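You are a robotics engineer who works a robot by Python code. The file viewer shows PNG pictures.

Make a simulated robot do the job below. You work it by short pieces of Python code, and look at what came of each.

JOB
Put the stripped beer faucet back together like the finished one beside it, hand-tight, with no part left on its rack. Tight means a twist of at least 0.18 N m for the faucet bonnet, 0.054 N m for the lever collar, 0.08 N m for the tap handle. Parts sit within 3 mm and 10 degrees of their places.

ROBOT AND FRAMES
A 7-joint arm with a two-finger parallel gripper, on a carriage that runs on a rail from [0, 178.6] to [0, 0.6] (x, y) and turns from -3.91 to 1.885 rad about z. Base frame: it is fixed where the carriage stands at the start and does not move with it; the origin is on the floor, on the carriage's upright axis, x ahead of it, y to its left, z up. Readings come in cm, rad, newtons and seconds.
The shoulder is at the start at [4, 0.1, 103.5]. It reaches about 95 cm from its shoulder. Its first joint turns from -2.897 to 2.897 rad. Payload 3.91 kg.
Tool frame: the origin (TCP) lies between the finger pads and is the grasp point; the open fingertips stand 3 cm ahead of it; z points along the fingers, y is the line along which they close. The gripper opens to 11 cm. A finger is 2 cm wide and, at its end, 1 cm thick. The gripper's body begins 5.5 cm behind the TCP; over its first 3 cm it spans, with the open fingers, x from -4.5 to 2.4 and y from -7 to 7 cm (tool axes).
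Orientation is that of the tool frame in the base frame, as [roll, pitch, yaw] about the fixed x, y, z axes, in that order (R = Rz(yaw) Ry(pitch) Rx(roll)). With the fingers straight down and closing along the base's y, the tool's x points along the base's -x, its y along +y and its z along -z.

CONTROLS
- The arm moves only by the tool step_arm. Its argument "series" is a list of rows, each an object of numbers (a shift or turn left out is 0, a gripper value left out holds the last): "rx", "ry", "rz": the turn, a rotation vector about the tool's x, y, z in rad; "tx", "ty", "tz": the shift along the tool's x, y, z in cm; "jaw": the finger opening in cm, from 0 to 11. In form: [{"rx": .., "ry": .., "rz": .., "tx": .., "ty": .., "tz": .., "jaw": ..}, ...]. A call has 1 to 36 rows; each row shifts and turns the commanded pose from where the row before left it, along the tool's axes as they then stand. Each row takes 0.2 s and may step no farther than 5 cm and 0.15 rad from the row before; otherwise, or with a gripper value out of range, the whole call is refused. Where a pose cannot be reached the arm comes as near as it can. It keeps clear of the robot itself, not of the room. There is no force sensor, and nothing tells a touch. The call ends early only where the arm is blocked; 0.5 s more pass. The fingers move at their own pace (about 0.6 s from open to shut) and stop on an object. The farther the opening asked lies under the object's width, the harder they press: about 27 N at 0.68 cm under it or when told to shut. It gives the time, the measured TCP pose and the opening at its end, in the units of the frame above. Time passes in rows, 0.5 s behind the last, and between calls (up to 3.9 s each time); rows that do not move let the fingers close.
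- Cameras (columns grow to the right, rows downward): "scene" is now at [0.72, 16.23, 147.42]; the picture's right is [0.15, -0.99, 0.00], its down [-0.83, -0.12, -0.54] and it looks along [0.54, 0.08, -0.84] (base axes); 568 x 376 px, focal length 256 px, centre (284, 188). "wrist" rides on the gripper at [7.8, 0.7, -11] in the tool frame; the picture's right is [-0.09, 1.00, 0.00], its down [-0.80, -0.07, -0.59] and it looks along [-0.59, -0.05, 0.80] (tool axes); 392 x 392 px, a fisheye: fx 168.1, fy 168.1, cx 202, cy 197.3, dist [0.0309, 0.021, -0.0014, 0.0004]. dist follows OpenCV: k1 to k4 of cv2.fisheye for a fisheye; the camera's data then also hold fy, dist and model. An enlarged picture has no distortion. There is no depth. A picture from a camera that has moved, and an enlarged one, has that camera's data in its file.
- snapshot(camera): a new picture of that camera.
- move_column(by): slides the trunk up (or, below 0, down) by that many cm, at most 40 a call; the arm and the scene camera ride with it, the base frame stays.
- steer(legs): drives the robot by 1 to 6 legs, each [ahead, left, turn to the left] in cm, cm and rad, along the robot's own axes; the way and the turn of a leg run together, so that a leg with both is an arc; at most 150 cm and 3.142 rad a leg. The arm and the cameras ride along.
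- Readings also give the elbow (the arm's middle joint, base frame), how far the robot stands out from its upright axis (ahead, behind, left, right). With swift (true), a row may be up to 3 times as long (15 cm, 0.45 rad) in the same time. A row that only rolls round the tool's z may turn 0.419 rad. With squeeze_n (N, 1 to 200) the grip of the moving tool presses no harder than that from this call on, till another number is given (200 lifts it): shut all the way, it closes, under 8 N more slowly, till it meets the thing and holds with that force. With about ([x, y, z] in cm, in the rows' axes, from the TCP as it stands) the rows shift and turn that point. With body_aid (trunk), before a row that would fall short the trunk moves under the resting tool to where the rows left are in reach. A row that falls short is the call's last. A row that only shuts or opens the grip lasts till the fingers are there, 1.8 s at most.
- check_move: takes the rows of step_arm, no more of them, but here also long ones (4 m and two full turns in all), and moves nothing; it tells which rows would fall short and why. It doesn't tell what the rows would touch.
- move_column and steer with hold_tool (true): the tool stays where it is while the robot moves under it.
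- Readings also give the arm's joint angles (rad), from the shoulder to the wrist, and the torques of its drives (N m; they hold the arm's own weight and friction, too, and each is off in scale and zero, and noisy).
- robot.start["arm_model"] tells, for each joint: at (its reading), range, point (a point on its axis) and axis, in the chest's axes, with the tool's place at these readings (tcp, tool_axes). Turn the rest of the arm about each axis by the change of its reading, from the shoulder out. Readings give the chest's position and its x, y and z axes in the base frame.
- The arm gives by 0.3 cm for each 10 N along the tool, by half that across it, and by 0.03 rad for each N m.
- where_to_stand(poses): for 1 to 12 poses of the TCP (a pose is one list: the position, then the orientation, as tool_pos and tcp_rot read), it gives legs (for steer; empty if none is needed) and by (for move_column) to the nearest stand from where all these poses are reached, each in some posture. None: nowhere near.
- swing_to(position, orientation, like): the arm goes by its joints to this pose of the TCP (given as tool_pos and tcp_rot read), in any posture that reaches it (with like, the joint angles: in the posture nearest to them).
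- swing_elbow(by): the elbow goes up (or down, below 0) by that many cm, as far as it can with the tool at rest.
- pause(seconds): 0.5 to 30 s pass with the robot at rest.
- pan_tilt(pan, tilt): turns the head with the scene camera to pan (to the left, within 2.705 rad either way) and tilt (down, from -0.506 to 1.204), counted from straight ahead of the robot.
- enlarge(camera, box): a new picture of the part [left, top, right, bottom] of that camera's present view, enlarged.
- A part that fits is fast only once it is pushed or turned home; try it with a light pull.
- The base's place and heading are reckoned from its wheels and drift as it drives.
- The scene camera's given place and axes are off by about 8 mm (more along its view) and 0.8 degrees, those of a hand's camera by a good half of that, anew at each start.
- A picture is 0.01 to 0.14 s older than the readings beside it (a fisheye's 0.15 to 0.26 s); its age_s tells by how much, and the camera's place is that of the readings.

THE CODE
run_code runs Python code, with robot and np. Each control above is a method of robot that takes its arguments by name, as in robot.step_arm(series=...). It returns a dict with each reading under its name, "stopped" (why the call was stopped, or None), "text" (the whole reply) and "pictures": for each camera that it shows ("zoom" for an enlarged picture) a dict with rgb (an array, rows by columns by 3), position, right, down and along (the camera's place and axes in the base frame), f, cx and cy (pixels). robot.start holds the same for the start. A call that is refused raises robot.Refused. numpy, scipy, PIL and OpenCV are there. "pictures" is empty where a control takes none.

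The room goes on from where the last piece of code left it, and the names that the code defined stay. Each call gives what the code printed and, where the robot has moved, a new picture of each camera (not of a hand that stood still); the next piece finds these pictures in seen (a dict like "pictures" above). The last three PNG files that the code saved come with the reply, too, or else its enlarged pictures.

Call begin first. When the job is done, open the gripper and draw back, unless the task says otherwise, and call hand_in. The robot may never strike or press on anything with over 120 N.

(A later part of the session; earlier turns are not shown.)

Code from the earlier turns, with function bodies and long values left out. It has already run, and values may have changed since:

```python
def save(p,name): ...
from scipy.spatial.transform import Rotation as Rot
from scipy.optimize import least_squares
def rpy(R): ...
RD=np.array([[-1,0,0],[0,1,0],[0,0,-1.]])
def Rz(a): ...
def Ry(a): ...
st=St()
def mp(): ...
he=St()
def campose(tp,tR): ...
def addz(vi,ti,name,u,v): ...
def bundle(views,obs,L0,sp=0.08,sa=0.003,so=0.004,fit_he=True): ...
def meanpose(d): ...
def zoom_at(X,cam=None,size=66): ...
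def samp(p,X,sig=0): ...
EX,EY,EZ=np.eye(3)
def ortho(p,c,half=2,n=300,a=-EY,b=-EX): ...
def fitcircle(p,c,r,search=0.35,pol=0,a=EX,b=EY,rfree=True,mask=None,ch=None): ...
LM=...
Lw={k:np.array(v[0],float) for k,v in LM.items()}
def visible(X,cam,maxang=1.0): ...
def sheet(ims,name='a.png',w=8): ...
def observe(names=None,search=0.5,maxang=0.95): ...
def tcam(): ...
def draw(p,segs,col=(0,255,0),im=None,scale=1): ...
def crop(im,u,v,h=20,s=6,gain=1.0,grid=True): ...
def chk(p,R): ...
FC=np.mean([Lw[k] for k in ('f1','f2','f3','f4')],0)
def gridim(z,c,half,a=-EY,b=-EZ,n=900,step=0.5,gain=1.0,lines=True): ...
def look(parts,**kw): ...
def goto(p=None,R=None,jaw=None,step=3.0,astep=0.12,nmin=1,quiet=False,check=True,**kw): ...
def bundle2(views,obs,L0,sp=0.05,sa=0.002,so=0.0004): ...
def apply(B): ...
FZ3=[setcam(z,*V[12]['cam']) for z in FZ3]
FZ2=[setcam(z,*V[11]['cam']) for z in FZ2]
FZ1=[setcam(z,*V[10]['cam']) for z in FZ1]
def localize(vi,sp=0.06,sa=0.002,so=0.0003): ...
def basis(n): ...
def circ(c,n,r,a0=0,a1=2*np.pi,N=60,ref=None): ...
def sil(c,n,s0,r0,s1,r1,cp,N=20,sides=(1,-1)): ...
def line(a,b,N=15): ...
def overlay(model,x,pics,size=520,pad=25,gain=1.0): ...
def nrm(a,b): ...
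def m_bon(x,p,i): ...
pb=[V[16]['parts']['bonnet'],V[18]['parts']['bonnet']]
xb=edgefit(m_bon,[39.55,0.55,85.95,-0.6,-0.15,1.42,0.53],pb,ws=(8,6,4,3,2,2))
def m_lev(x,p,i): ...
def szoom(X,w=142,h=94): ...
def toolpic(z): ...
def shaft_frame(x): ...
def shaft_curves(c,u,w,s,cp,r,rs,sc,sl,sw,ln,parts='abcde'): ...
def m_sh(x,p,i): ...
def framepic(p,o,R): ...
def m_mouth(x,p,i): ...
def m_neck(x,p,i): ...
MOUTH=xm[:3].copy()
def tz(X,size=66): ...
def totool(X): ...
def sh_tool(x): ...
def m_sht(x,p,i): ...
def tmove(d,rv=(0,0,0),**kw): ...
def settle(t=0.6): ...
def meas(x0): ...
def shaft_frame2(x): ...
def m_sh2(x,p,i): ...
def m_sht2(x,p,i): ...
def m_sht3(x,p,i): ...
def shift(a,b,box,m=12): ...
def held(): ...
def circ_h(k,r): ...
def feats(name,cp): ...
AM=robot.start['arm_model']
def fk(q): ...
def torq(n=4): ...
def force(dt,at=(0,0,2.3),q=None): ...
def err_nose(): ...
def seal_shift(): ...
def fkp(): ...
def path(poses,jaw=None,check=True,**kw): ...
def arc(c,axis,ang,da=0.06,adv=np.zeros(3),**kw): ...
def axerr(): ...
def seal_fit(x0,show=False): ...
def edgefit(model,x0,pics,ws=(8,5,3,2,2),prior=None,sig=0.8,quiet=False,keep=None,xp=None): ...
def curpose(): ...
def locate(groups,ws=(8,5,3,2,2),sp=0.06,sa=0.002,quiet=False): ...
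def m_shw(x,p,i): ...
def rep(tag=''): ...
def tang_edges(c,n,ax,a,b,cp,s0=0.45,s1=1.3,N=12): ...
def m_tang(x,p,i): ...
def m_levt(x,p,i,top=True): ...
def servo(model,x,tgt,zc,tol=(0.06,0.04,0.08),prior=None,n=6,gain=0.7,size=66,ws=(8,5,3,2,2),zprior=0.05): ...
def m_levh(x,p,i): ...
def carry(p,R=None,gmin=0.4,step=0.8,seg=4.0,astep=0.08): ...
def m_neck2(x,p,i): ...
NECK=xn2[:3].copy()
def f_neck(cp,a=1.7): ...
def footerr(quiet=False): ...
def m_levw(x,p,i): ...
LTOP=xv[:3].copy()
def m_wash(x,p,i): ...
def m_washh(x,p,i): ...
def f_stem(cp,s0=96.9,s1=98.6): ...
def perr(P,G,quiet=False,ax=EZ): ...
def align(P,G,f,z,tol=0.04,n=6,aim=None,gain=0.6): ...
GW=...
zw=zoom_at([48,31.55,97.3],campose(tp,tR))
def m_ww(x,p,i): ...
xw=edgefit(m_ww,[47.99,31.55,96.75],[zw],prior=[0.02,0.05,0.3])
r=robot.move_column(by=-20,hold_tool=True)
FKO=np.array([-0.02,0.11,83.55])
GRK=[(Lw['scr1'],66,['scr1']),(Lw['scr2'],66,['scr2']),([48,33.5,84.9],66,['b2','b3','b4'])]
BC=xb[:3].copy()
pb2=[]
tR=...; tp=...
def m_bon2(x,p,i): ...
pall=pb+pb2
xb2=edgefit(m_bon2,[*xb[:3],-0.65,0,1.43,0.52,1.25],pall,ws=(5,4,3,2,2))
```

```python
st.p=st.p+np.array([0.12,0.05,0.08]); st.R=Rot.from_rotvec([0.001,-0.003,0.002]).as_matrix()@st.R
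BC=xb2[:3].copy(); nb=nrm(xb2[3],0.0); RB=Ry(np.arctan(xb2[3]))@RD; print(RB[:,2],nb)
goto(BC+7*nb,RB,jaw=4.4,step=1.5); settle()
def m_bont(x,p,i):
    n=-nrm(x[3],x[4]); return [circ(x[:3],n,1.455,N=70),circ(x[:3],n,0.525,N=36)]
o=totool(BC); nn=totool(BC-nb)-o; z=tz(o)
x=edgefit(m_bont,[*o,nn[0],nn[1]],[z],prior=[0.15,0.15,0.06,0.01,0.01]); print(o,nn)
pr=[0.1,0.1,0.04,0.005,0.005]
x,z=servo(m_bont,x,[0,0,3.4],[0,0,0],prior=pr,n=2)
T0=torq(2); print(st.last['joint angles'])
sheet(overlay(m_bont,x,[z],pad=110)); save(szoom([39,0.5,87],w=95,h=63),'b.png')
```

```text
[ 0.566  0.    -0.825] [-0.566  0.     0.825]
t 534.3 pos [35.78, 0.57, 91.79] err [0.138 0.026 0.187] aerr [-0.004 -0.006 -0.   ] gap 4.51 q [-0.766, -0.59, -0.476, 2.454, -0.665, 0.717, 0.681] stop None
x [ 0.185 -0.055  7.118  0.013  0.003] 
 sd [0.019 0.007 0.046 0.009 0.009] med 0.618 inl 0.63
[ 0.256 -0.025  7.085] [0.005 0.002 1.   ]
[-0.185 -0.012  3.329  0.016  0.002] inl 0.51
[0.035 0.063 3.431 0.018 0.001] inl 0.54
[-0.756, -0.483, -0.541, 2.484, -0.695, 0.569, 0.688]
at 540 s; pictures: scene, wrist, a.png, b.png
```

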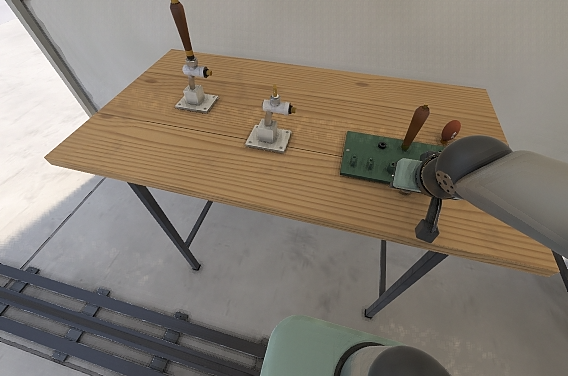

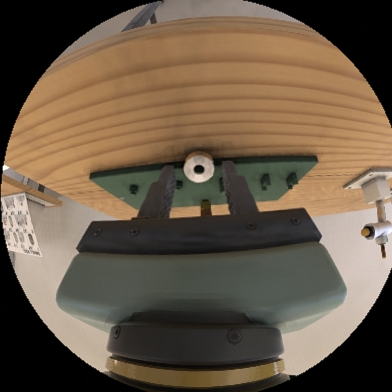

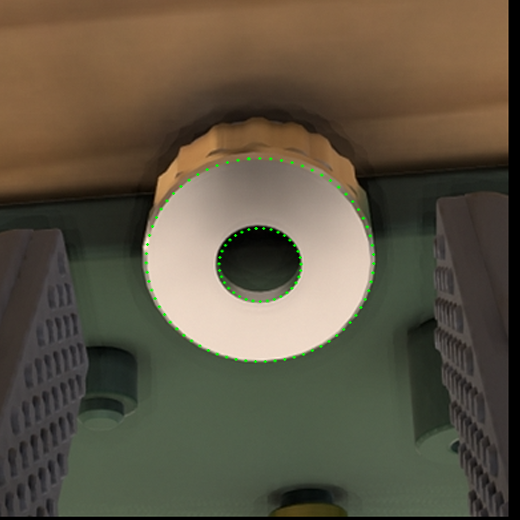

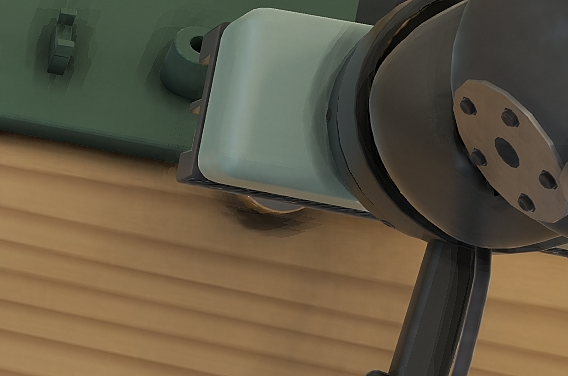

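```python
def m_bont(x,p,i):
    n=-nrm(x[3],x[4]); cp=p['position']; return [circ(x[:3]-0.03*n,n,1.465,np.pi-1.3,np.pi+1.3,40,ref=cp),circ(x[:3],n,1.42,-1.0,1.0,30,ref=cp),circ(x[:3],n,0.54,N=36)]
x[3]=0.008
x,z=servo(m_bont,x,[0,0,2.5],[0,0,0],prior=pr,n=1)
x,z=servo(m_bont,x,[0,0,2.03],[0,0,0],prior=pr,tol=(0.04,0.05,0.06),gain=0.6); print(force(torq(2)-T0,at=[0,0,3]))
ims=overlay(m_bont,x,[z],pad=70)
goto(jaw=3.4,nmin=3,quiet=True); goto(jaw=0,squeeze_n=20,quiet=True); settle(1); print(st.last['finger_gap'],force(torq(2)-T0,at=[0,0,3]))
pr2=[0.1,0.1,0.02,0.02,0.02]
z=tz([0,0,2.0]); x=edgefit(m_bont,x,[z],ws=(4,3,2,2),prior=pr2); ims+=overlay(m_bont,x,[z],pad=70)
goto(st.p+0.5*nb+[0,0,0.6],step=0.3,quiet=True); settle(1.5); print(st.last['finger_gap'])
z=tz([0,0,2.0]); x=edgefit(m_bont,x,[z],ws=(4,3,2,2),prior=pr2); ims+=overlay(m_bont,x,[z],pad=70)
XB=x.copy(); sheet(ims)
```

```text
[-0.094 -0.012  2.579  0.006  0.001] inl 0.96
[-0.038  0.041  1.955  0.006  0.002] inl 0.96
[0.053 0.019 1.88  0.008 0.002] inl 0.99
[0.017 0.042 2.041 0.007 0.002] inl 0.95
[-0.306  0.095  0.257]
2.88 [-0.038 -0.019 -0.025]
x [-0.002 -0.004  2.038  0.008  0.003] 
 sd [0.011 0.004 0.019 0.005 0.008] med 0.146 inl 0.93
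2.88
x [ 0.    -0.001  2.036  0.007  0.005] 
 sd [0.011 0.005 0.019 0.006 0.008] med 0.304 inl 0.86
at 553 s; pictures: scene, wrist, a.png
```

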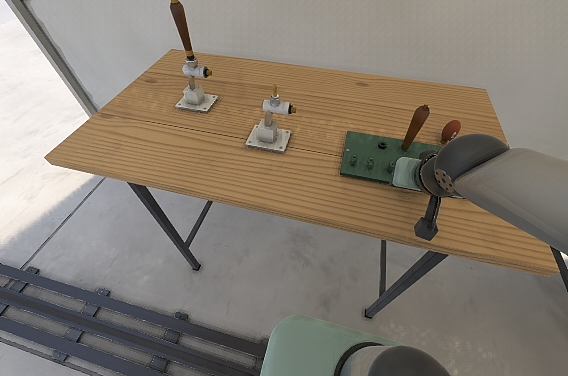

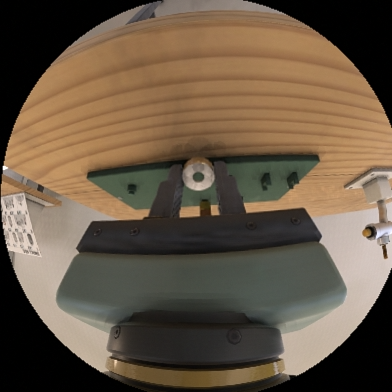

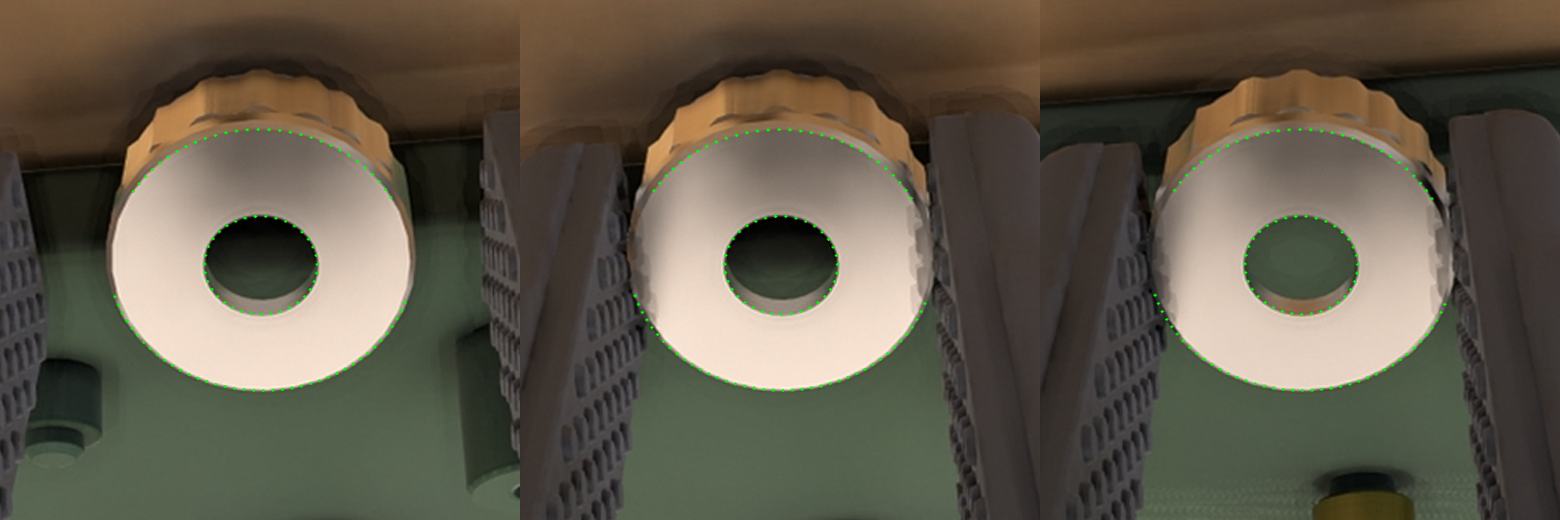

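```python
carry([37.5,3,91],gmin=2.5)
carry([38.5,14,92],RD,gmin=2.5)
r=robot.move_column(by=20,hold_tool=True); st.last=r; print(r['chest position'],r['tool_pos'],r['finger_gap'],r['stopped']); FKO=np.array([-0.02,0.11,103.55])
BB=np.array([0.008,0,XB[2]+1.2])
carry([42,24,104.5],gmin=2.5); carry(LTOP+[0,0,1.2]-RD@BB,gmin=2.5)
GW=[(NECK+[0,0,0.0],66,[lambda cp:f_neck(cp,1.3),'mouth']),([48,33.5,84.9],72,['b1','b2','b3']),(Lw['scr1'],66,['scr1'])]
f,tR=perr(BB,GW); print(st.tp-st.p)
z=tz([0,0,2.0]); x=edgefit(m_bont,XB,[z],ws=(4,3,2,2),prior=pr2)
sheet(st.ov+overlay(m_bont,x,[z],pad=70,size=470)); print(st.last['text'])
```

```text
t 553.9 pos [37.58, 3.13, 90.91] err [ 0.08  0.13 -0.09] aerr [-0.004 -0.004  0.002] gap 2.88 q [-0.787, -0.49, -0.459, 2.431, -0.665, 0.663, 0.744] stop None
t 558.2 pos [38.47, 13.93, 91.96] err [-0.03 -0.07 -0.04] aerr [-0.003  0.    -0.001] gap 2.88 q [-1.005, -0.054, -0.6, 1.976, -0.035, 1.21, 0.421] stop None
[-0.03, 0.13, 103.4] [38.53, 13.94, 91.86] 2.88 None
t 569.0 pos [41.96, 24.02, 104.38] err [-0.04  0.02 -0.12] aerr [-0.003 -0.002 -0.001] gap 2.88 q [-1.068, 0.253, -0.59, 1.878, 0.159, 1.056, 0.419] stop None
t 573.4 pos [48.02, 31.38, 103.92] err [ 0.028 -0.171  0.197] aerr [-0.003 -0.002 -0.001] gap 2.88 q [-1.019, 0.503, -0.557, 1.562, 0.279, 1.159, 0.407] stop None
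part [  0.063  -0.085 100.562] axis [ 0.002 -0.001 -1.   ] inl 0.88
[ 0.057 -0.081  0.075]
x [ 0.005 -0.001  2.038  0.018  0.01 ] 
 sd [0.011 0.005 0.019 0.006 0.009] med 0.297 inl 0.78
t: 573.9
tool_pos: [48.02, 31.39, 103.91]
tcp_rot: [-3.139, 0.002, 3.141]
finger_gap: 2.88
joint angles: [-1.019, 0.501, -0.557, 1.562, 0.279, 1.159, 0.407]
joint torques: [0.67, -18.15, -0.68, -8.32, 0.04, 0.1, 0.02]
elbow: [16.78, 17.02, 135.26]
trunk travel left (down, up): [-48.0, 11.0]
robot x, y, heading: [-0.01, -0.0, 0.004]
stands out: [53.2, 20.9, 199.4, 20.9]
chest position: [0.01, 0.1, 103.58]
chest axes: [[1.0, 0.0, 0.0], [0.0, 1.0, 0.0], [0.0, 0.0, 1.0]]
head pan, tilt: [0.25, 0.901]
at 574 s; pictures: scene, wrist, a.png
```

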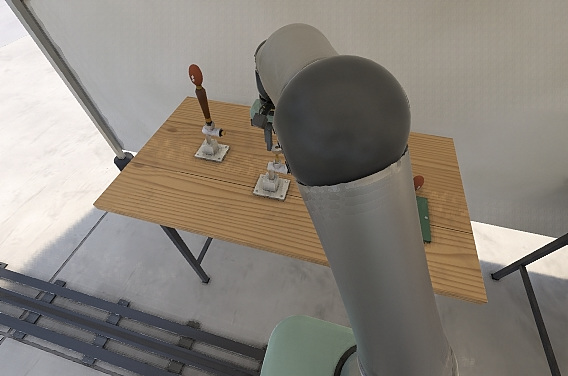

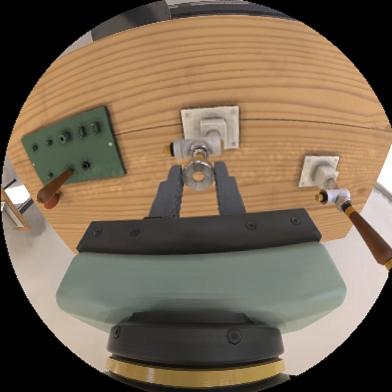

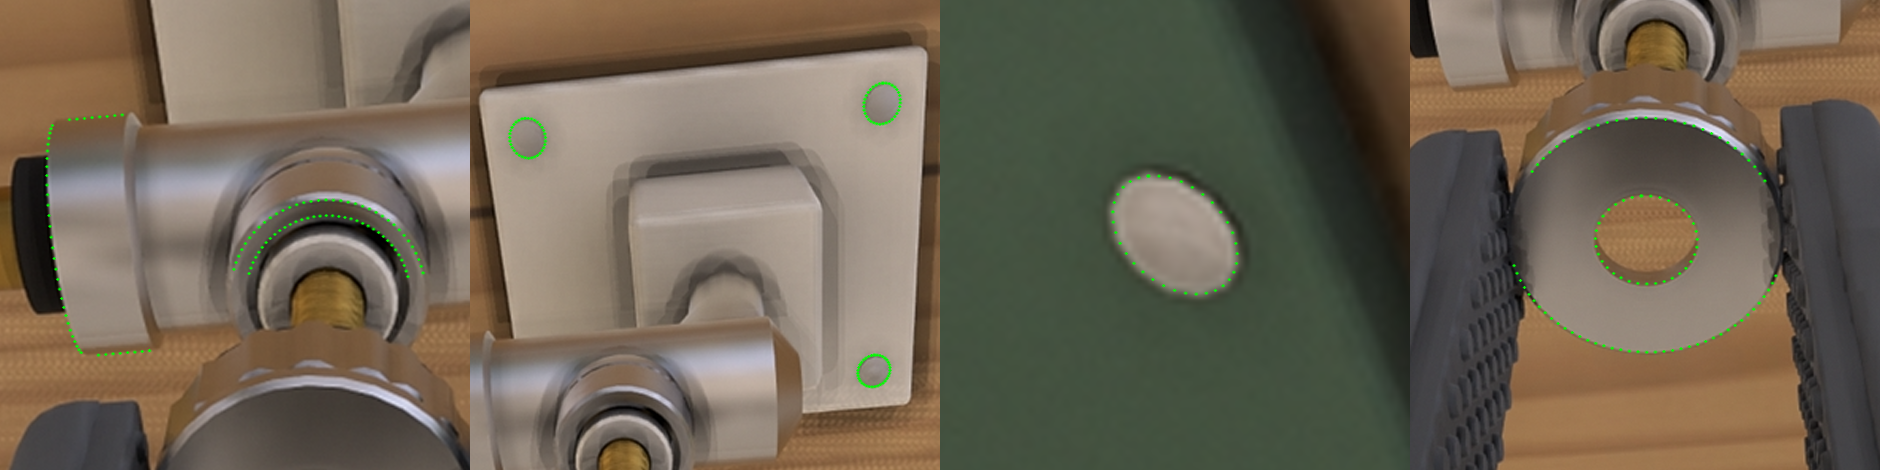

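```python
def roll(a,da=0.3,dz=0.0,lat=(0,0),**kw):
    """roll about the tool's z; optional feed along it, and a sideways shift in base x, y"""
    n=int(np.ceil(abs(a)/da-1e-9)); n=max(n,1)
    if dz==0 and not np.any(lat):
        rows=[dict(rz=float(a/n)) for _ in range(n)]
        t=robot.check_move(series=rows)['text']
        if not t.startswith('every row is in reach'): raise RuntimeError(t)
        r=robot.step_arm(series=rows,**kw); st.last=r
        if r['stopped']: raise RuntimeError('STOPPED '+r['text'])
        st.R=st.R@Rz(a); return r
    return goto(st.p+st.R[:,2]*dz+[lat[0],lat[1],0],st.R@Rz(a),astep=min(da,0.14),quiet=True,**kw)
FREE=[]
def logfree(n=2):
    T=torq(n); FREE.append((np.array(st.last['joint angles']),T)); return T
for a in [-1.0,-1.0,-1.05]+[0.66]*8:
    roll(a); T=logfree(); p,R=curpose(); print(st.last['joint angles'],p-st.p,R[:,2],T)
print(st.last['text'])
```

```text
[-0.874, 0.468, -0.353, 1.566, 0.171, 1.138, -0.511] [ 0.055 -0.209 -0.01 ] [ 0.001 -0.001 -1.   ] [  0.62  -17.9     0.26   -8.545   0.035   0.095   0.06 ]
[-0.737, 0.452, -0.162, 1.566, 0.079, 1.131, -1.436] [ 0.    -0.131 -0.088] [-0.001 -0.    -1.   ] [  0.67  -18.215   1.11   -8.66    0.005   0.085   0.055]
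[-0.564, 0.449, 0.072, 1.562, -0.037, 1.133, -2.4] [ 0.082 -0.21   0.029] [ 0.001 -0.003 -1.   ] [  0.59  -18.245   2.095  -8.735   0.02    0.07    0.05 ]
[-0.672, 0.449, -0.075, 1.567, 0.035, 1.127, -1.801] [ 0.006 -0.205 -0.179] [ 0. -0. -1.] [  0.71  -18.255   1.61   -8.645   0.02    0.08    0.01 ]
[-0.752, 0.452, -0.183, 1.567, 0.089, 1.129, -1.18] [ 0.004 -0.186 -0.067] [ 0.001  0.002 -1.   ] [  0.73  -18.22    1.085  -8.61    0.01    0.085   0.01 ]
[-0.859, 0.468, -0.332, 1.564, 0.162, 1.136, -0.574] [ 0.083 -0.141 -0.101] [ 0.002  0.    -1.   ] [  0.705 -18.31    0.39   -8.505   0.02    0.085   0.   ]
[-0.965, 0.487, -0.482, 1.564, 0.239, 1.148, 0.023] [ 0.072 -0.147 -0.035] [ 0.003 -0.    -1.   ] [  0.7   -17.86   -0.235  -8.435   0.025   0.1     0.01 ]
[-1.047, 0.511, -0.602, 1.566, 0.304, 1.162, 0.635] [ 0.012 -0.196 -0.096] [ 0.    -0.002 -1.   ] [  0.73  -17.675  -0.86   -8.295   0.03    0.09    0.015]
[-1.143, 0.553, -0.752, 1.562, 0.396, 1.187, 1.229] [ 0.058 -0.145 -0.094] [-0.001 -0.002 -1.   ] [  0.755 -17.705  -1.62   -8.105   0.03    0.095   0.005]
[-1.236, 0.609, -0.908, 1.56, 0.501, 1.225, 1.812] [ 0.013 -0.033 -0.063] [-0.004 -0.002 -1.   ] [  0.74  -17.48   -2.525  -7.89    0.025   0.08    0.01 ]
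[-1.307, 0.667, -1.04, 1.562, 0.592, 1.26, 2.407] [ 0.012 -0.05  -0.031] [ 0.001 -0.003 -1.   ] [  0.7   -17.26   -3.375  -7.49    0.03    0.055   0.01 ]
t: 596.4
tool_pos: [48.04, 31.47, 103.72]
tcp_rot: [3.139, 0.001, 0.907]
finger_gap: 2.88
joint angles: [-1.307, 0.667, -1.04, 1.562, 0.592, 1.26, 2.407]
joint torques: [0.64, -17.29, -3.42, -7.45, 0.03, 0.05, 0.03]
elbow: [13.99, 23.45, 132.19]
trunk travel left (down, up): [-48.0, 11.0]
robot x, y, heading: [-0.01, -0.0, 0.004]
stands out: [55.9, 20.9, 199.4, 20.9]
chest position: [0.0, 0.08, 103.51]
chest axes: [[1.0, 0.0, 0.0], [0.0, 1.0, 0.0], [0.0, 0.0, 1.0]]
head pan, tilt: [0.25, 0.901]
at 596 s; pictures: scene, wrist
```

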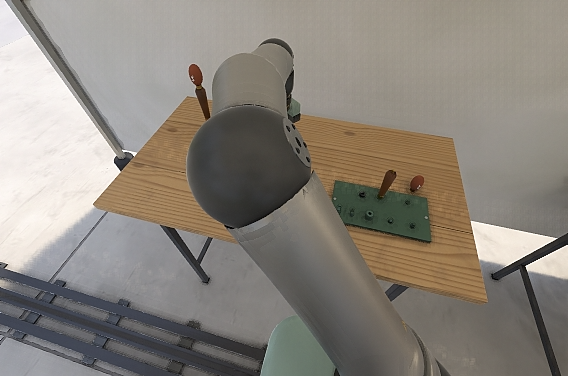

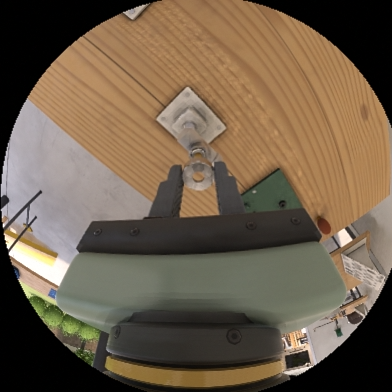

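```python
p_=st.p.copy()
for i in range(8):
    goto(p_+[[0,0,8],[3,0,4],[0,-4,2],[-3,0,10],[0,3,5],[0,0,13],[2,-2,1],[0,0,6]][i],st.R@Rz(-0.71),step=1.0,quiet=True); logfree()
    if st.last['joint angles'][6]<-2.3: break
goto(p_,step=1.0,quiet=True); logfree(); print(st.last['joint angles'],st.last['finger_gap'])
def gfeat(q):
    R=np.eye(3);t=np.zeros(3);axs=[];Rs=[]
    for i in range(7):
        a=R@np.array(AM['axis'][i]); a/=np.linalg.norm(a); axs.append(a); R=Rot.from_rotvec(a*(q[i]-AM['at'][i])).as_matrix()@R; Rs.append(R)
    Fm=np.zeros((7,7,3))
    for i in range(7):
        for j in range(i,7): Fm[i,j]=np.cross(Rs[j].T,EZ)@axs[i]
    return Fm.reshape(7,21)
SIG=np.array([0.05,0.2,0.06,0.1,0.015,0.015,0.02])
def fitgrav():
    global GP
    A=np.array([gfeat(q) for q,T in FREE]); Y=np.array([T for q,T in FREE])
    def pred(x,A): return (A@x[:21])*(1+x[21:28])+x[28:35]
    s=least_squares(lambda x:np.concatenate([((pred(x,A)-Y)/SIG).ravel(),x[:21]/10,x[21:28]/0.05,x[28:35]/0.8]),np.zeros(35),loss='soft_l1',f_scale=2); GP=s.x
    print('n',len(FREE),'rms',np.sqrt(((pred(GP,A)-Y)**2).mean(0)),'scale',GP[21:28],'off',GP[28:])
def grav(q): return (gfeat(q)@GP[:21])*(1+GP[21:28])+GP[28:35]
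def wrench(n=2,at=(0,0,2.6)):
    """force the tool exerts (base axes, N) and its twist about tool z (N m)"""
    T=torq(n); q=st.last['joint angles']; dt=(T-grav(q))/(1+GP[21:28]); p,R,pts,axs=fk(q); c=p+R@np.array(at,float)
    J=np.hstack([np.cross(axs,(c-pts)/100),axs@R]); 
    A=np.vstack([J/SIG[:,None],np.diag([0,0,0,1/0.05,1/0.05,0])]); w=np.linalg.lstsq(A,np.r_[dt/SIG,np.zeros(6)],rcond=None)[0]
    return w[:3],dt[6]
fitgrav(); print(wrench())
```

```text
[-0.588, 0.447, 0.044, 1.562, -0.021, 1.133, -2.808] 2.88
n 20 rms [0.047 0.097 0.049 0.041 0.01  0.008 0.02 ] scale [ 0.     0.003 -0.016  0.019 -0.001  0.001  0.   ] off [ 0.676 -0.042  1.754 -0.318  0.033  0.074  0.032]
(array([-0.044,  0.096,  0.   ]), np.float64(-0.0019003856545633405))
at 624 s; pictures: scene, wrist
```

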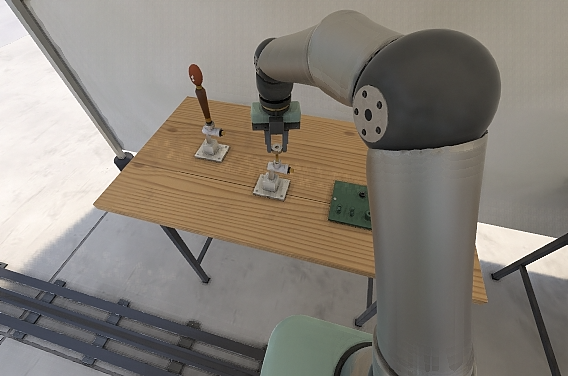

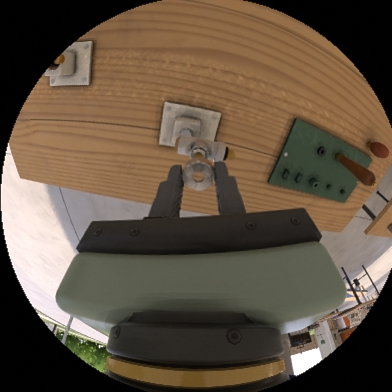

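```python
st.held=(1.6,1.9,3.4)   # radius, z-range of the held part in the tool frame
st.tower=[(0.45,96.5,99.3),(0.8,96.5,96.8)]
def inside(P,tp,tR):
    g=st.last['finger_gap']/2; T=(P-tp)@tR
    m=(abs(T[...,0])<1.2)&(abs(T[...,1])>g-0.1)&(abs(T[...,1])<g+1.6)&(T[...,2]<3.15)&(T[...,2]>-6)
    m|=(T[...,0]<2.6)&(T[...,0]>-4.6)&(abs(T[...,1])<5.9)&(T[...,2]<-5.3)&(T[...,2]>-12)
    if st.held: m|=(np.hypot(T[...,0],T[...,1])<st.held[0])&(T[...,2]>st.held[1])&(T[...,2]<st.held[2])
    x,y,z=P[...,0]-48,P[...,1],P[...,2]; rr=np.hypot(x,z-94.07); rv=np.hypot(x,y-31.55)
    m|=(rr<1.25)&(y>28.4)&(y<34.9); m|=(rr<1.36)&(y>28.4)&(y<29.3); m|=(rr<0.95)&(y>26.8)&(y<28.35)
    m|=(abs(x)<1.95)&(y>31.9)&(y<36.2)&(z>85)&(z<88.9); m|=(np.hypot(x,y-33.7)<1.1)&(z>88)&(z<93)
    m|=(rv<1.1)&(z>94)&(z<96.45)
    for r,z0,z1 in st.tower: m|=(rv<r)&(z>z0)&(z<z1)
    return m
def viscurves(cs,cp,tp,tR,skip=0.35):
    out=[]
    for c in cs:
        d=cp-c; Ld=np.linalg.norm(d,axis=1)[:,None]; s=np.arange(skip,26,0.15)
        P=c[:,None]+(d/Ld)[:,None]*s[None,:,None]; v=~(inside(P,tp,tR)&(s[None]<Ld-1)).any(1)
        v&=(-d/Ld)@(tR@he.C)[:,2]>np.cos(1.0)
        i=0
        while i<len(v):
            j=i
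            while j<len(v) and v[j]: j+=1
            if j-i>=5: out.append(c[i:j])
            i=j+1
    return out
st.near=lambda cp:[circ(NECK,EZ,0.916,N=70),circ(NECK,EZ,1.089,N=70)]
def loc(quiet=True,ws=(8,5,3,2,2)):
    tp,tR=curpose(); cp=campose(tp,tR)[0]; G=[]
    mouth=[circ(MOUTH,EY,1.408,-1.25,1.25,30,ref=cp)]+sil(MOUTH,EY,0.15,1.408,0.8,1.408,cp,N=8)
    if cp[1]<27: mouth.append(circ(MOUTH,EY,1.408,1.7,2*np.pi-1.7,30,ref=cp))
    for c,size,cs in [([48,30.3,95.6],72,st.near(cp)+mouth),([48,33.5,84.9],76,[circ_h(k,0.405) for k in('b1','b2','b3','b4')]),(Lw['scr1'],66,[circ_h('scr1',0.386)]),(FC,66,[circ_h(k,0.405) for k in('f2','f3','f4')])]:
        v=viscurves(cs,cp,tp,tR)
        if v and len(G)<3: G.append((c,size,[lambda cp,v=v:v]))
    return locate(G,ws=ws,quiet=quiet)
def where(P,tag=''):
    tp,tR=loc(); f=tp+tR@P; print(tag,'part',f-[LTOP[0],LTOP[1],0],'axis',tR[:2,2],'inl %.2f'%st.inl,'q7',st.last['joint angles'][6]); return f,tR
settle(); f,tR=where(BB); ims=list(st.ov)
Rc=Rot.from_rotvec(np.cross(tR@nrm(0.008,0.002),-EZ)).as_matrix()
goto(st.p+[*(LTOP[:2]-f[:2]),98.9-f[2]]-(Rc@tR@BB-tR@BB),Rc@st.R,step=0.4,quiet=True); settle(); f,tR=where(BB)
for zt in (98.45,98.1,97.5,97.0):
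    e=LTOP[:2]-f[:2]; goto(st.p+[0.6*e[0],0.6*e[1],zt-f[2]],step=0.2,quiet=True); F,M=wrench(); f,tR=where(BB); print('    ',F,M)
    if np.linalg.norm(F)>2.5: break
sheet(ims[:2]+st.ov[:2])
```

```text
part [  0.004  -0.042 100.629] axis [0.001 0.002] inl 0.89 q7 -2.808
 part [ 0.124 -0.081 98.805] axis [-0.007  0.   ] inl 0.89 q7 -2.812
 part [ 0.139 -0.068 98.386] axis [-0.007  0.   ] inl 0.92 q7 -2.81
     [-0.009 -0.051  0.101] -0.0019080183611200677
 part [ 0.015  0.002 98.169] axis [-0.007  0.001] inl 0.89 q7 -2.808
     [ 0.051 -0.008  0.06 ] -0.006932557566884542
 part [-0.077 -0.    97.443] axis [-0.007  0.001] inl 0.87 q7 -2.806
     [ 0.013 -0.035 -0.05 ] -0.0068962909737776525
 part [ 0.002  0.136 97.026] axis [-0.007  0.   ] inl 0.86 q7 -2.805
     [-0.088  0.006  0.09 ] -0.006903453206756857
at 634 s; pictures: scene, wrist, a.png
```

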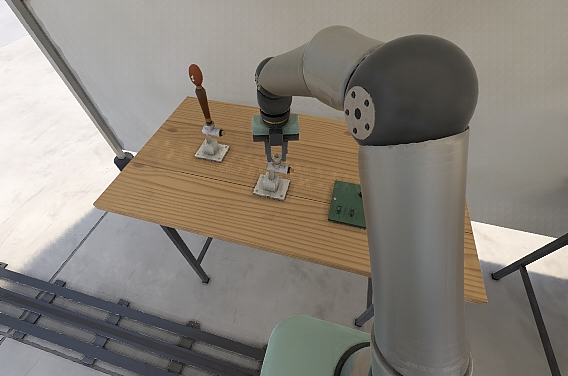

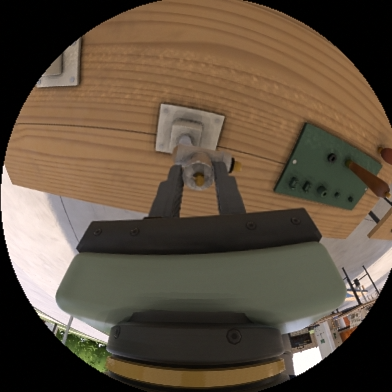

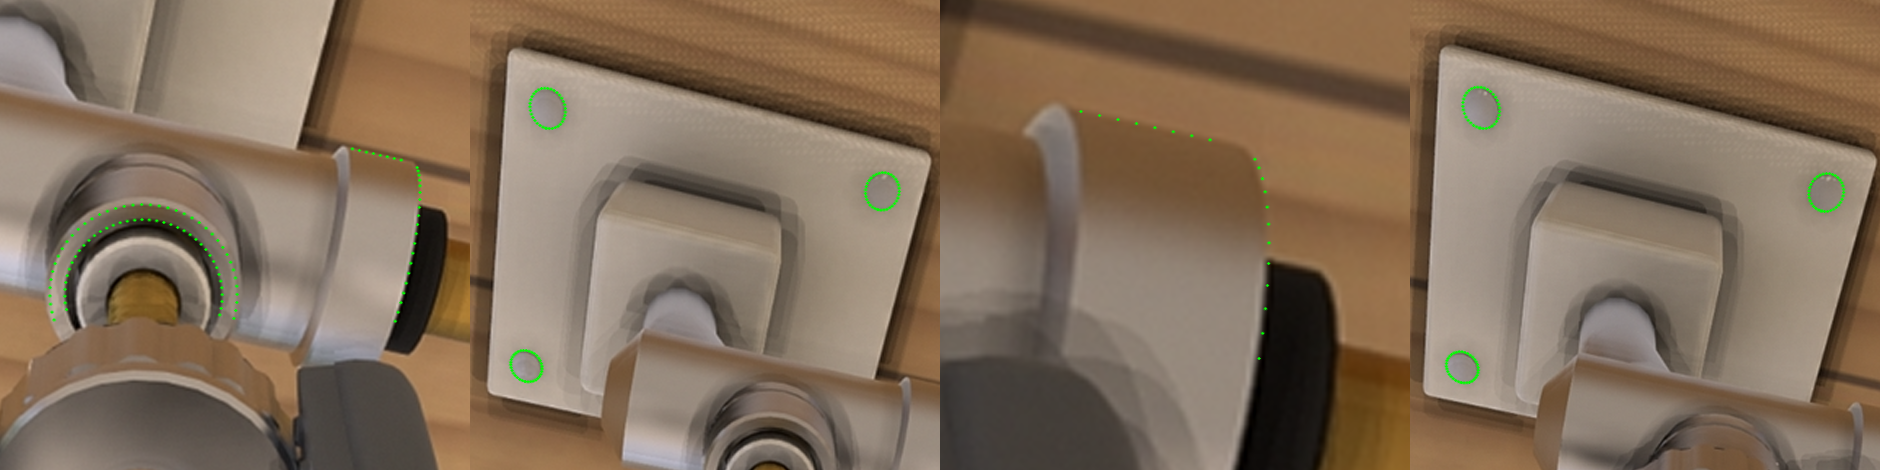

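```python
st.near=lambda cp:[circ(NECK,EZ,0.916,N=70),circ(NECK,EZ,1.089,N=70),circ(LTOP,EZ,0.296,N=40)]
def loc(quiet=True,ws=(8,5,3,2,2)):
    tp,tR=curpose(); cp=campose(tp,tR)[0]; G=[]
    mouth=[circ(MOUTH,EY,1.408,-1.25,1.25,30,ref=cp)]+sil(MOUTH,EY,0.15,1.408,0.8,1.408,cp,N=8)
    if cp[1]<27: mouth.append(circ(MOUTH,EY,1.408,1.7,2*np.pi-1.7,30,ref=cp))
    for c,size,cs in [(st.nearc,66,st.near(cp)),([48,28.6,94.5],66,mouth),([48,33.5,84.9],76,[circ_h(k,0.405) for k in('b1','b2','b3','b4')]),(Lw['scr1'],66,[circ_h('scr1',0.386)]),(FC,66,[circ_h(k,0.405) for k in('f2','f3','f4')])]:
        v=viscurves(cs,cp,tp,tR)
        if v and len(G)<4: G.append((c,size,[lambda cp,v=v:v]))
    return locate(G,ws=ws,quiet=quiet)
st.nearc=np.array([48,31.55,98.0])
f,tR=where(BB)
for it in range(10):
    e=LTOP[:2]-f[:2]; dz=-0.12 if abs(e).max()<0.07 or f[2]>96.8 else 0
    goto(st.p+[0.5*e[0]-0.01*F[0],0.5*e[1]-0.01*F[1],dz],step=0.2,quiet=True); F,M=wrench(); f,tR=where(BB); print('    ',F,M)
    if F[2]<-2.5 or np.linalg.norm(F)>6: break
z=tz([0,0,2.0]); x=edgefit(m_bont,XB,[z],ws=(4,3,2,2),prior=pr2)
sheet(st.ov[:3]+overlay(m_bont,x,[z],pad=70,size=470)); save(szoom([48,31,97],w=95,h=63),'b.png')
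```

```text
part [ 0.001  0.136 97.026] axis [-0.007  0.001] inl 0.83 q7 -2.805
 part [-0.021 -0.03  96.848] axis [-0.007  0.001] inl 0.87 q7 -2.806
     [ 0.045  0.022 -0.047] -0.0018949503231949023
 part [-0.042  0.073 96.839] axis [-0.007  0.001] inl 0.85 q7 -2.805
     [ 0.002 -0.002 -0.056] -0.001910689102459295
 part [-0.014 -0.022 96.732] axis [-0.007  0.001] inl 0.89 q7 -2.806
     [0.01  0.008 0.023] -0.006909893391754876
 part [-0.012 -0.025 96.639] axis [-0.007  0.   ] inl 0.89 q7 -2.805
     [-0.036  0.046 -0.06 ] -0.001908486060741501
 part [-0.014 -0.023 96.527] axis [-0.007  0.   ] inl 0.88 q7 -2.805
     [-0.017  0.     0.029] -0.0019309363903975256
 part [-0.019 -0.021 96.403] axis [-0.007  0.   ] inl 0.88 q7 -2.805
     [-0.032 -0.041  0.132] -0.006924631417692564
 part [-0.019 -0.019 96.293] axis [-0.007  0.   ] inl 0.88 q7 -2.805
     [-0.042 -0.014  0.005] -0.00691453000011544
 part [-0.027 -0.008 96.18 ] axis [-0.007  0.   ] inl 0.87 q7 -2.805
     [ 0.371 -2.443 -0.191] -0.0069059971524272215
 part [-0.021 -0.002 96.183] axis [-0.007  0.002] inl 0.80 q7 -2.805
     [ 0.813 -2.319 -4.472] -0.041864421640191773
x [ 0.018 -0.003  2.04   0.028  0.003] 
 sd [0.011 0.005 0.019 0.006 0.009] med 0.197 inl 0.71
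at 647 s; pictures: scene, wrist, a.png, b.png
```

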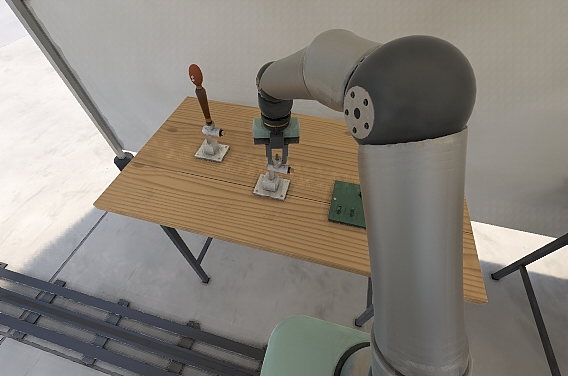

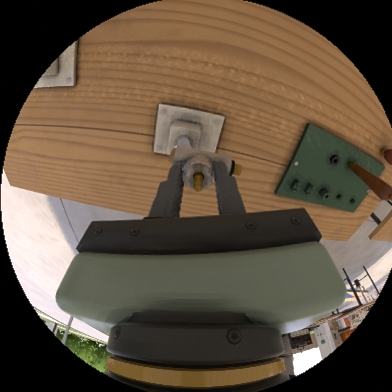

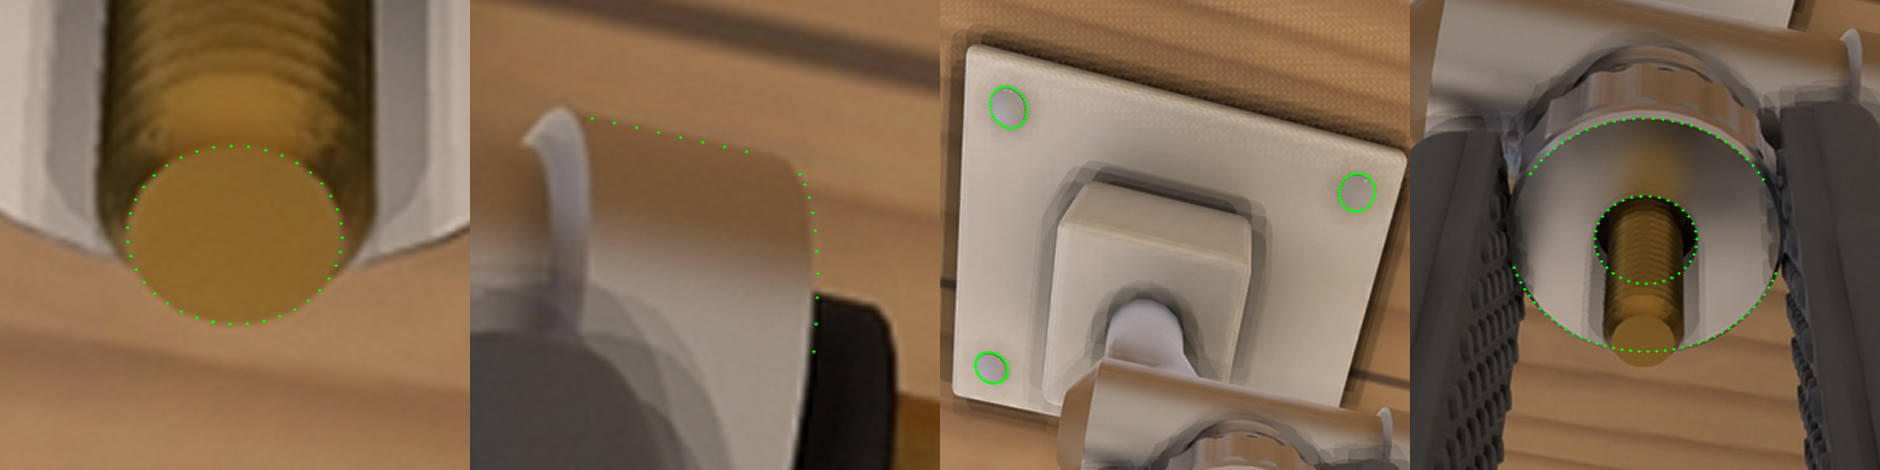

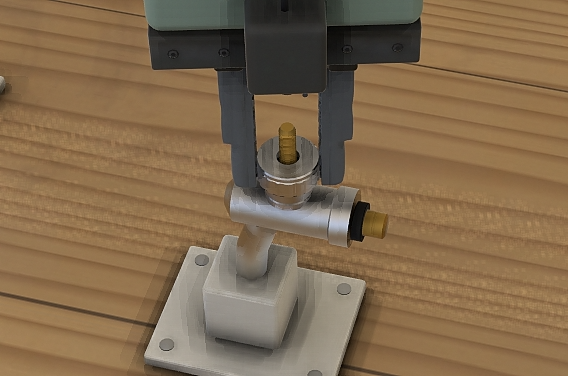

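```python
FAX=np.array([*np.mean([Lw[k] for k in ('f1','f2','f3','f4')],0)[:2],0])+[0,-2.0,0]; print(FAX)
def m_fb(x,p,i):
    c=np.array([x[0],x[1],x[2]]); cp=p['position']; return [circ(c,EZ,1.44,-1.3,1.3,40,ref=cp),circ(c,EZ,1.455,1.8,2.3,8,ref=cp),circ(c,EZ,1.455,-1.8,-2.3,8,ref=cp)]
pf=[FZ3[0],FZ2[0],FZ1[1]]
xf=edgefit(m_fb,[FAX[0],FAX[1],97.2],pf,ws=(4,3,2),prior=[0.05,0.05,0.2]); sheet(overlay(m_fb,xf,pf,size=470,pad=40),'b.png')
def turn(a,Fz=-3.5,P=None,kz=0.025,kl=0.012,look=True,**kw):
    global F,M,f
    dz=float(np.clip(kz*(F[2]-Fz),-0.12,0.12)); lat=np.clip(-kl*F[:2],-0.06,0.06)
    roll(a,da=0.1,dz=dz,lat=lat,**kw); F,M=wrench()
    if look: tp,tR=loc()
    else: tp,tR=curpose()
    f=tp+tR@P; print('q7 %.2f'%st.last['joint angles'][6],'part',f-[LTOP[0],LTOP[1],0],'F',F,'M %.3f'%M,'gap',st.last['finger_gap'],'inl %.2f'%st.inl)
goto(squeeze_n=8,jaw=0,quiet=True); F,M=wrench(); print(F,M,st.last['finger_gap'])
for it in range(6):
    turn(0.4,P=BB)
    if M>0.15 or np.linalg.norm(F)>12: break
z=tz([0,0,2.0]); x=edgefit(m_bont,XB,[z],ws=(4,3,2,2),prior=pr2)
sheet(st.ov[:3]+overlay(m_bont,x,[z],pad=70,size=470))
```

```text
[58.088 56.48   0.   ]
x [58.066 56.469 97.21 ] 
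 sd [0.023 0.017 0.009] med 0.568 inl 0.64
[ 0.69  -2.175 -4.376] -0.031821782398544524 2.88
q7 -2.45 part [ 0.021 -0.001 96.076] F [ 3.198 -0.828 -2.752] M 0.023 gap 2.84 inl 0.82
q7 -2.08 part [ 0.036 -0.019 96.057] F [ 0.083 -0.611 -2.955] M 0.013 gap 2.84 inl 0.83
q7 -1.73 part [ 0.026 -0.031 96.039] F [-0.401  1.757 -3.061] M 0.018 gap 2.84 inl 0.80
q7 -1.37 part [ 0.001 -0.027 96.026] F [ 0.134 -0.24  -0.293] M -0.027 gap 2.84 inl 0.61
q7 -0.99 part [-0.001 -0.027 96.007] F [ 2.199  4.008 -2.947] M 0.028 gap 2.84 inl 0.55
q7 -0.64 part [-0.017 -0.024 96.016] F [-0.073  0.149 -2.99 ] M 0.023 gap 2.84 inl 0.88
x [-0.088 -0.007  2.032 -0.001  0.003] 
 sd [0.011 0.005 0.019 0.007 0.008] med 0.295 inl 0.74
at 661 s; pictures: scene, wrist, b.png, a.png
```

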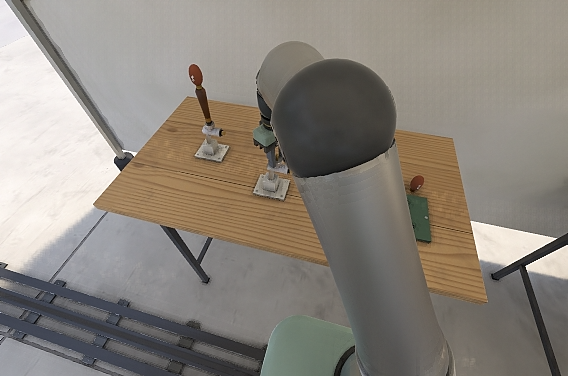

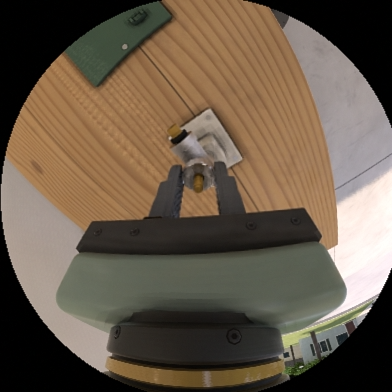

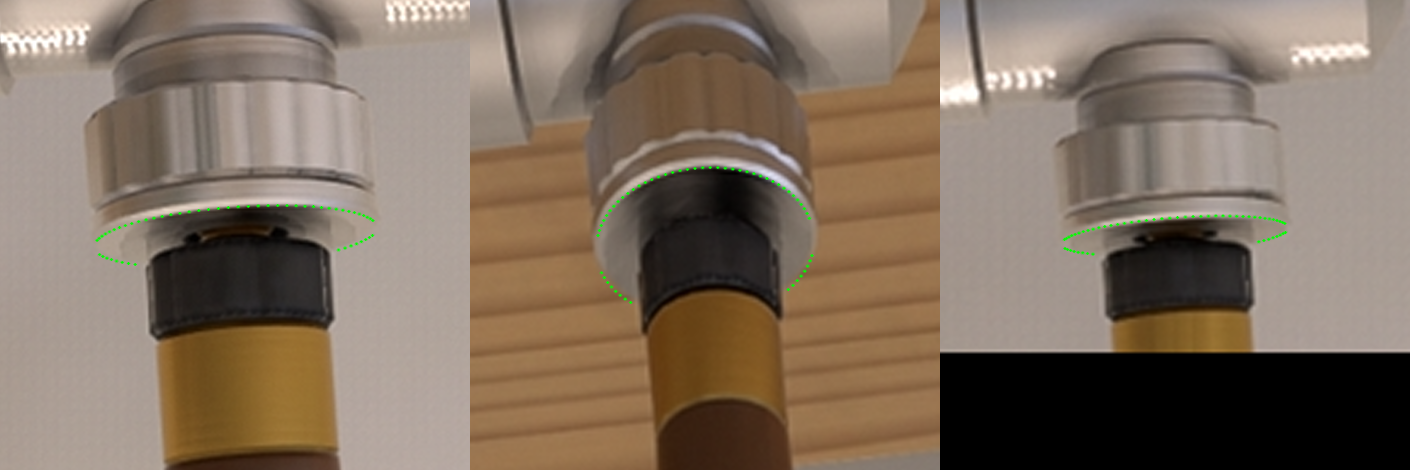

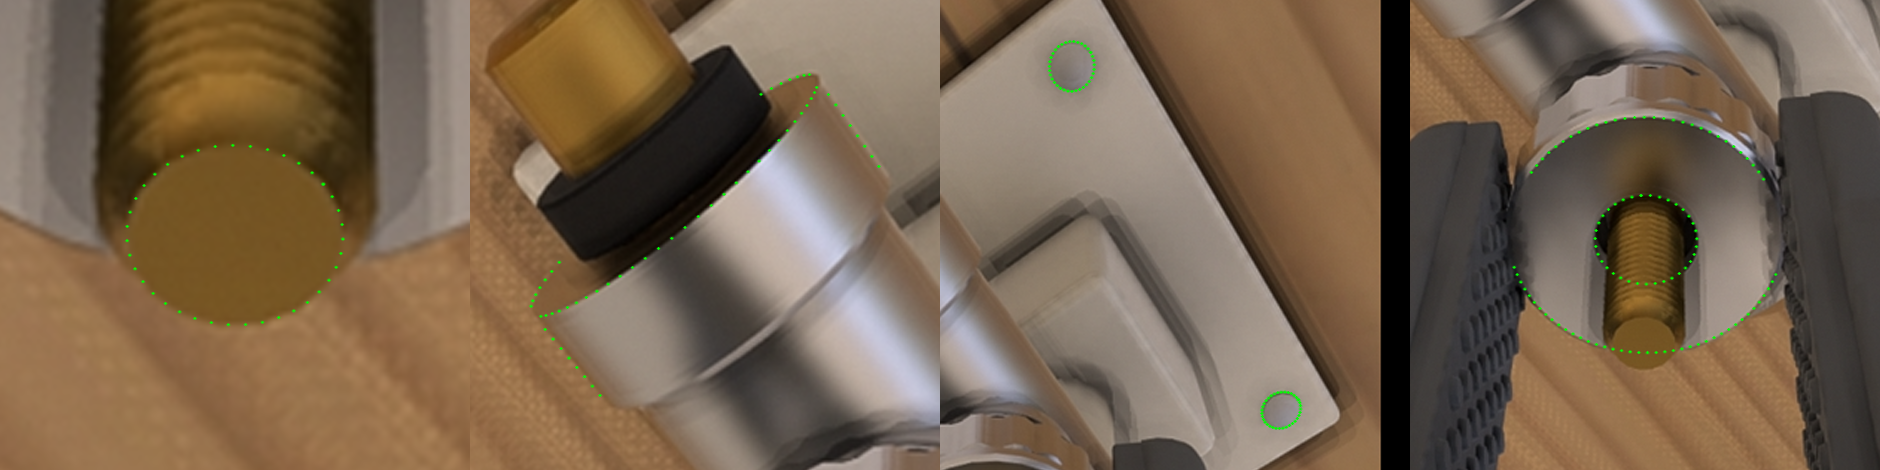

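```python
def m_bw(x,p,i):
    c=np.array([LTOP[0],LTOP[1],x[0]]); cp=p['position']; return [circ(c,EZ,1.42,-1.0,1.0,30,ref=cp),circ(c,EZ,0.54,-1.6,1.6,24,ref=cp),circ(c-[0,0,0.03],EZ,1.465,1.9,2.7,12,ref=cp),circ(c-[0,0,0.03],EZ,1.465,-1.9,-2.7,12,ref=cp)]
def bon_h(z0=97.3):
    x=edgefit(m_bw,[z0],[st.pics[0]],ws=(6,4,2,2),prior=[0.3],quiet=True); return x[0]
h=bon_h(); print(h); ims=overlay(m_bw,[h],[st.pics[0]],size=380)
for it in range(9):
    turn(0.4,P=BB,Fz=-3); h=bon_h(h); print('     top %.3f'%h)
    if it%2==0: ims+=overlay(m_bw,[h],[st.pics[0]],size=380)
    if M>0.12 or np.linalg.norm(F)>12 or st.last['joint angles'][6]>2.5: break
sheet(ims,w=3)
```

```text
97.37381307990175
q7 -0.27 part [-0.02  -0.01  95.975] F [-0.43  -0.152 -3.077] M 0.023 gap 2.84 inl 0.87
     top 97.375
q7 0.07 part [-0.028 -0.006 95.972] F [ 0.262 -2.663 -0.85 ] M -0.012 gap 2.83 inl 0.93
     top 97.363
q7 0.43 part [-0.019  0.001 95.93 ] F [-0.398 -0.783 -2.886] M 0.018 gap 2.85 inl 0.94
     top 97.354
q7 0.79 part [-0.011  0.001 95.909] F [-0.088  0.448 -0.301] M 0.008 gap 2.85 inl 0.81
     top 97.344
q7 1.13 part [-0.019  0.024 95.93 ] F [-0.075 -0.358 -2.543] M 0.043 gap 2.85 inl 0.91
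     top 97.330
q7 1.49 part [-0.007  0.031 95.925] F [-0.432 -0.166 -3.384] M 0.023 gap 2.85 inl 0.71
     top 97.317
q7 1.83 part [ 0.005  0.022 95.899] F [-0.373 -0.46  -3.051] M 0.033 gap 2.85 inl 0.84
     top 97.312
q7 2.20 part [-0.006 -0.003 95.844] F [-0.07  -2.407 -0.176] M 0.013 gap 2.85 inl 0.88
     top 97.311
q7 2.56 part [ 0.002  0.008 95.844] F [ 2.47   2.673 -2.523] M 0.028 gap 2.85 inl 0.91
     top 97.299
at 681 s; pictures: scene, wrist, a.png
```

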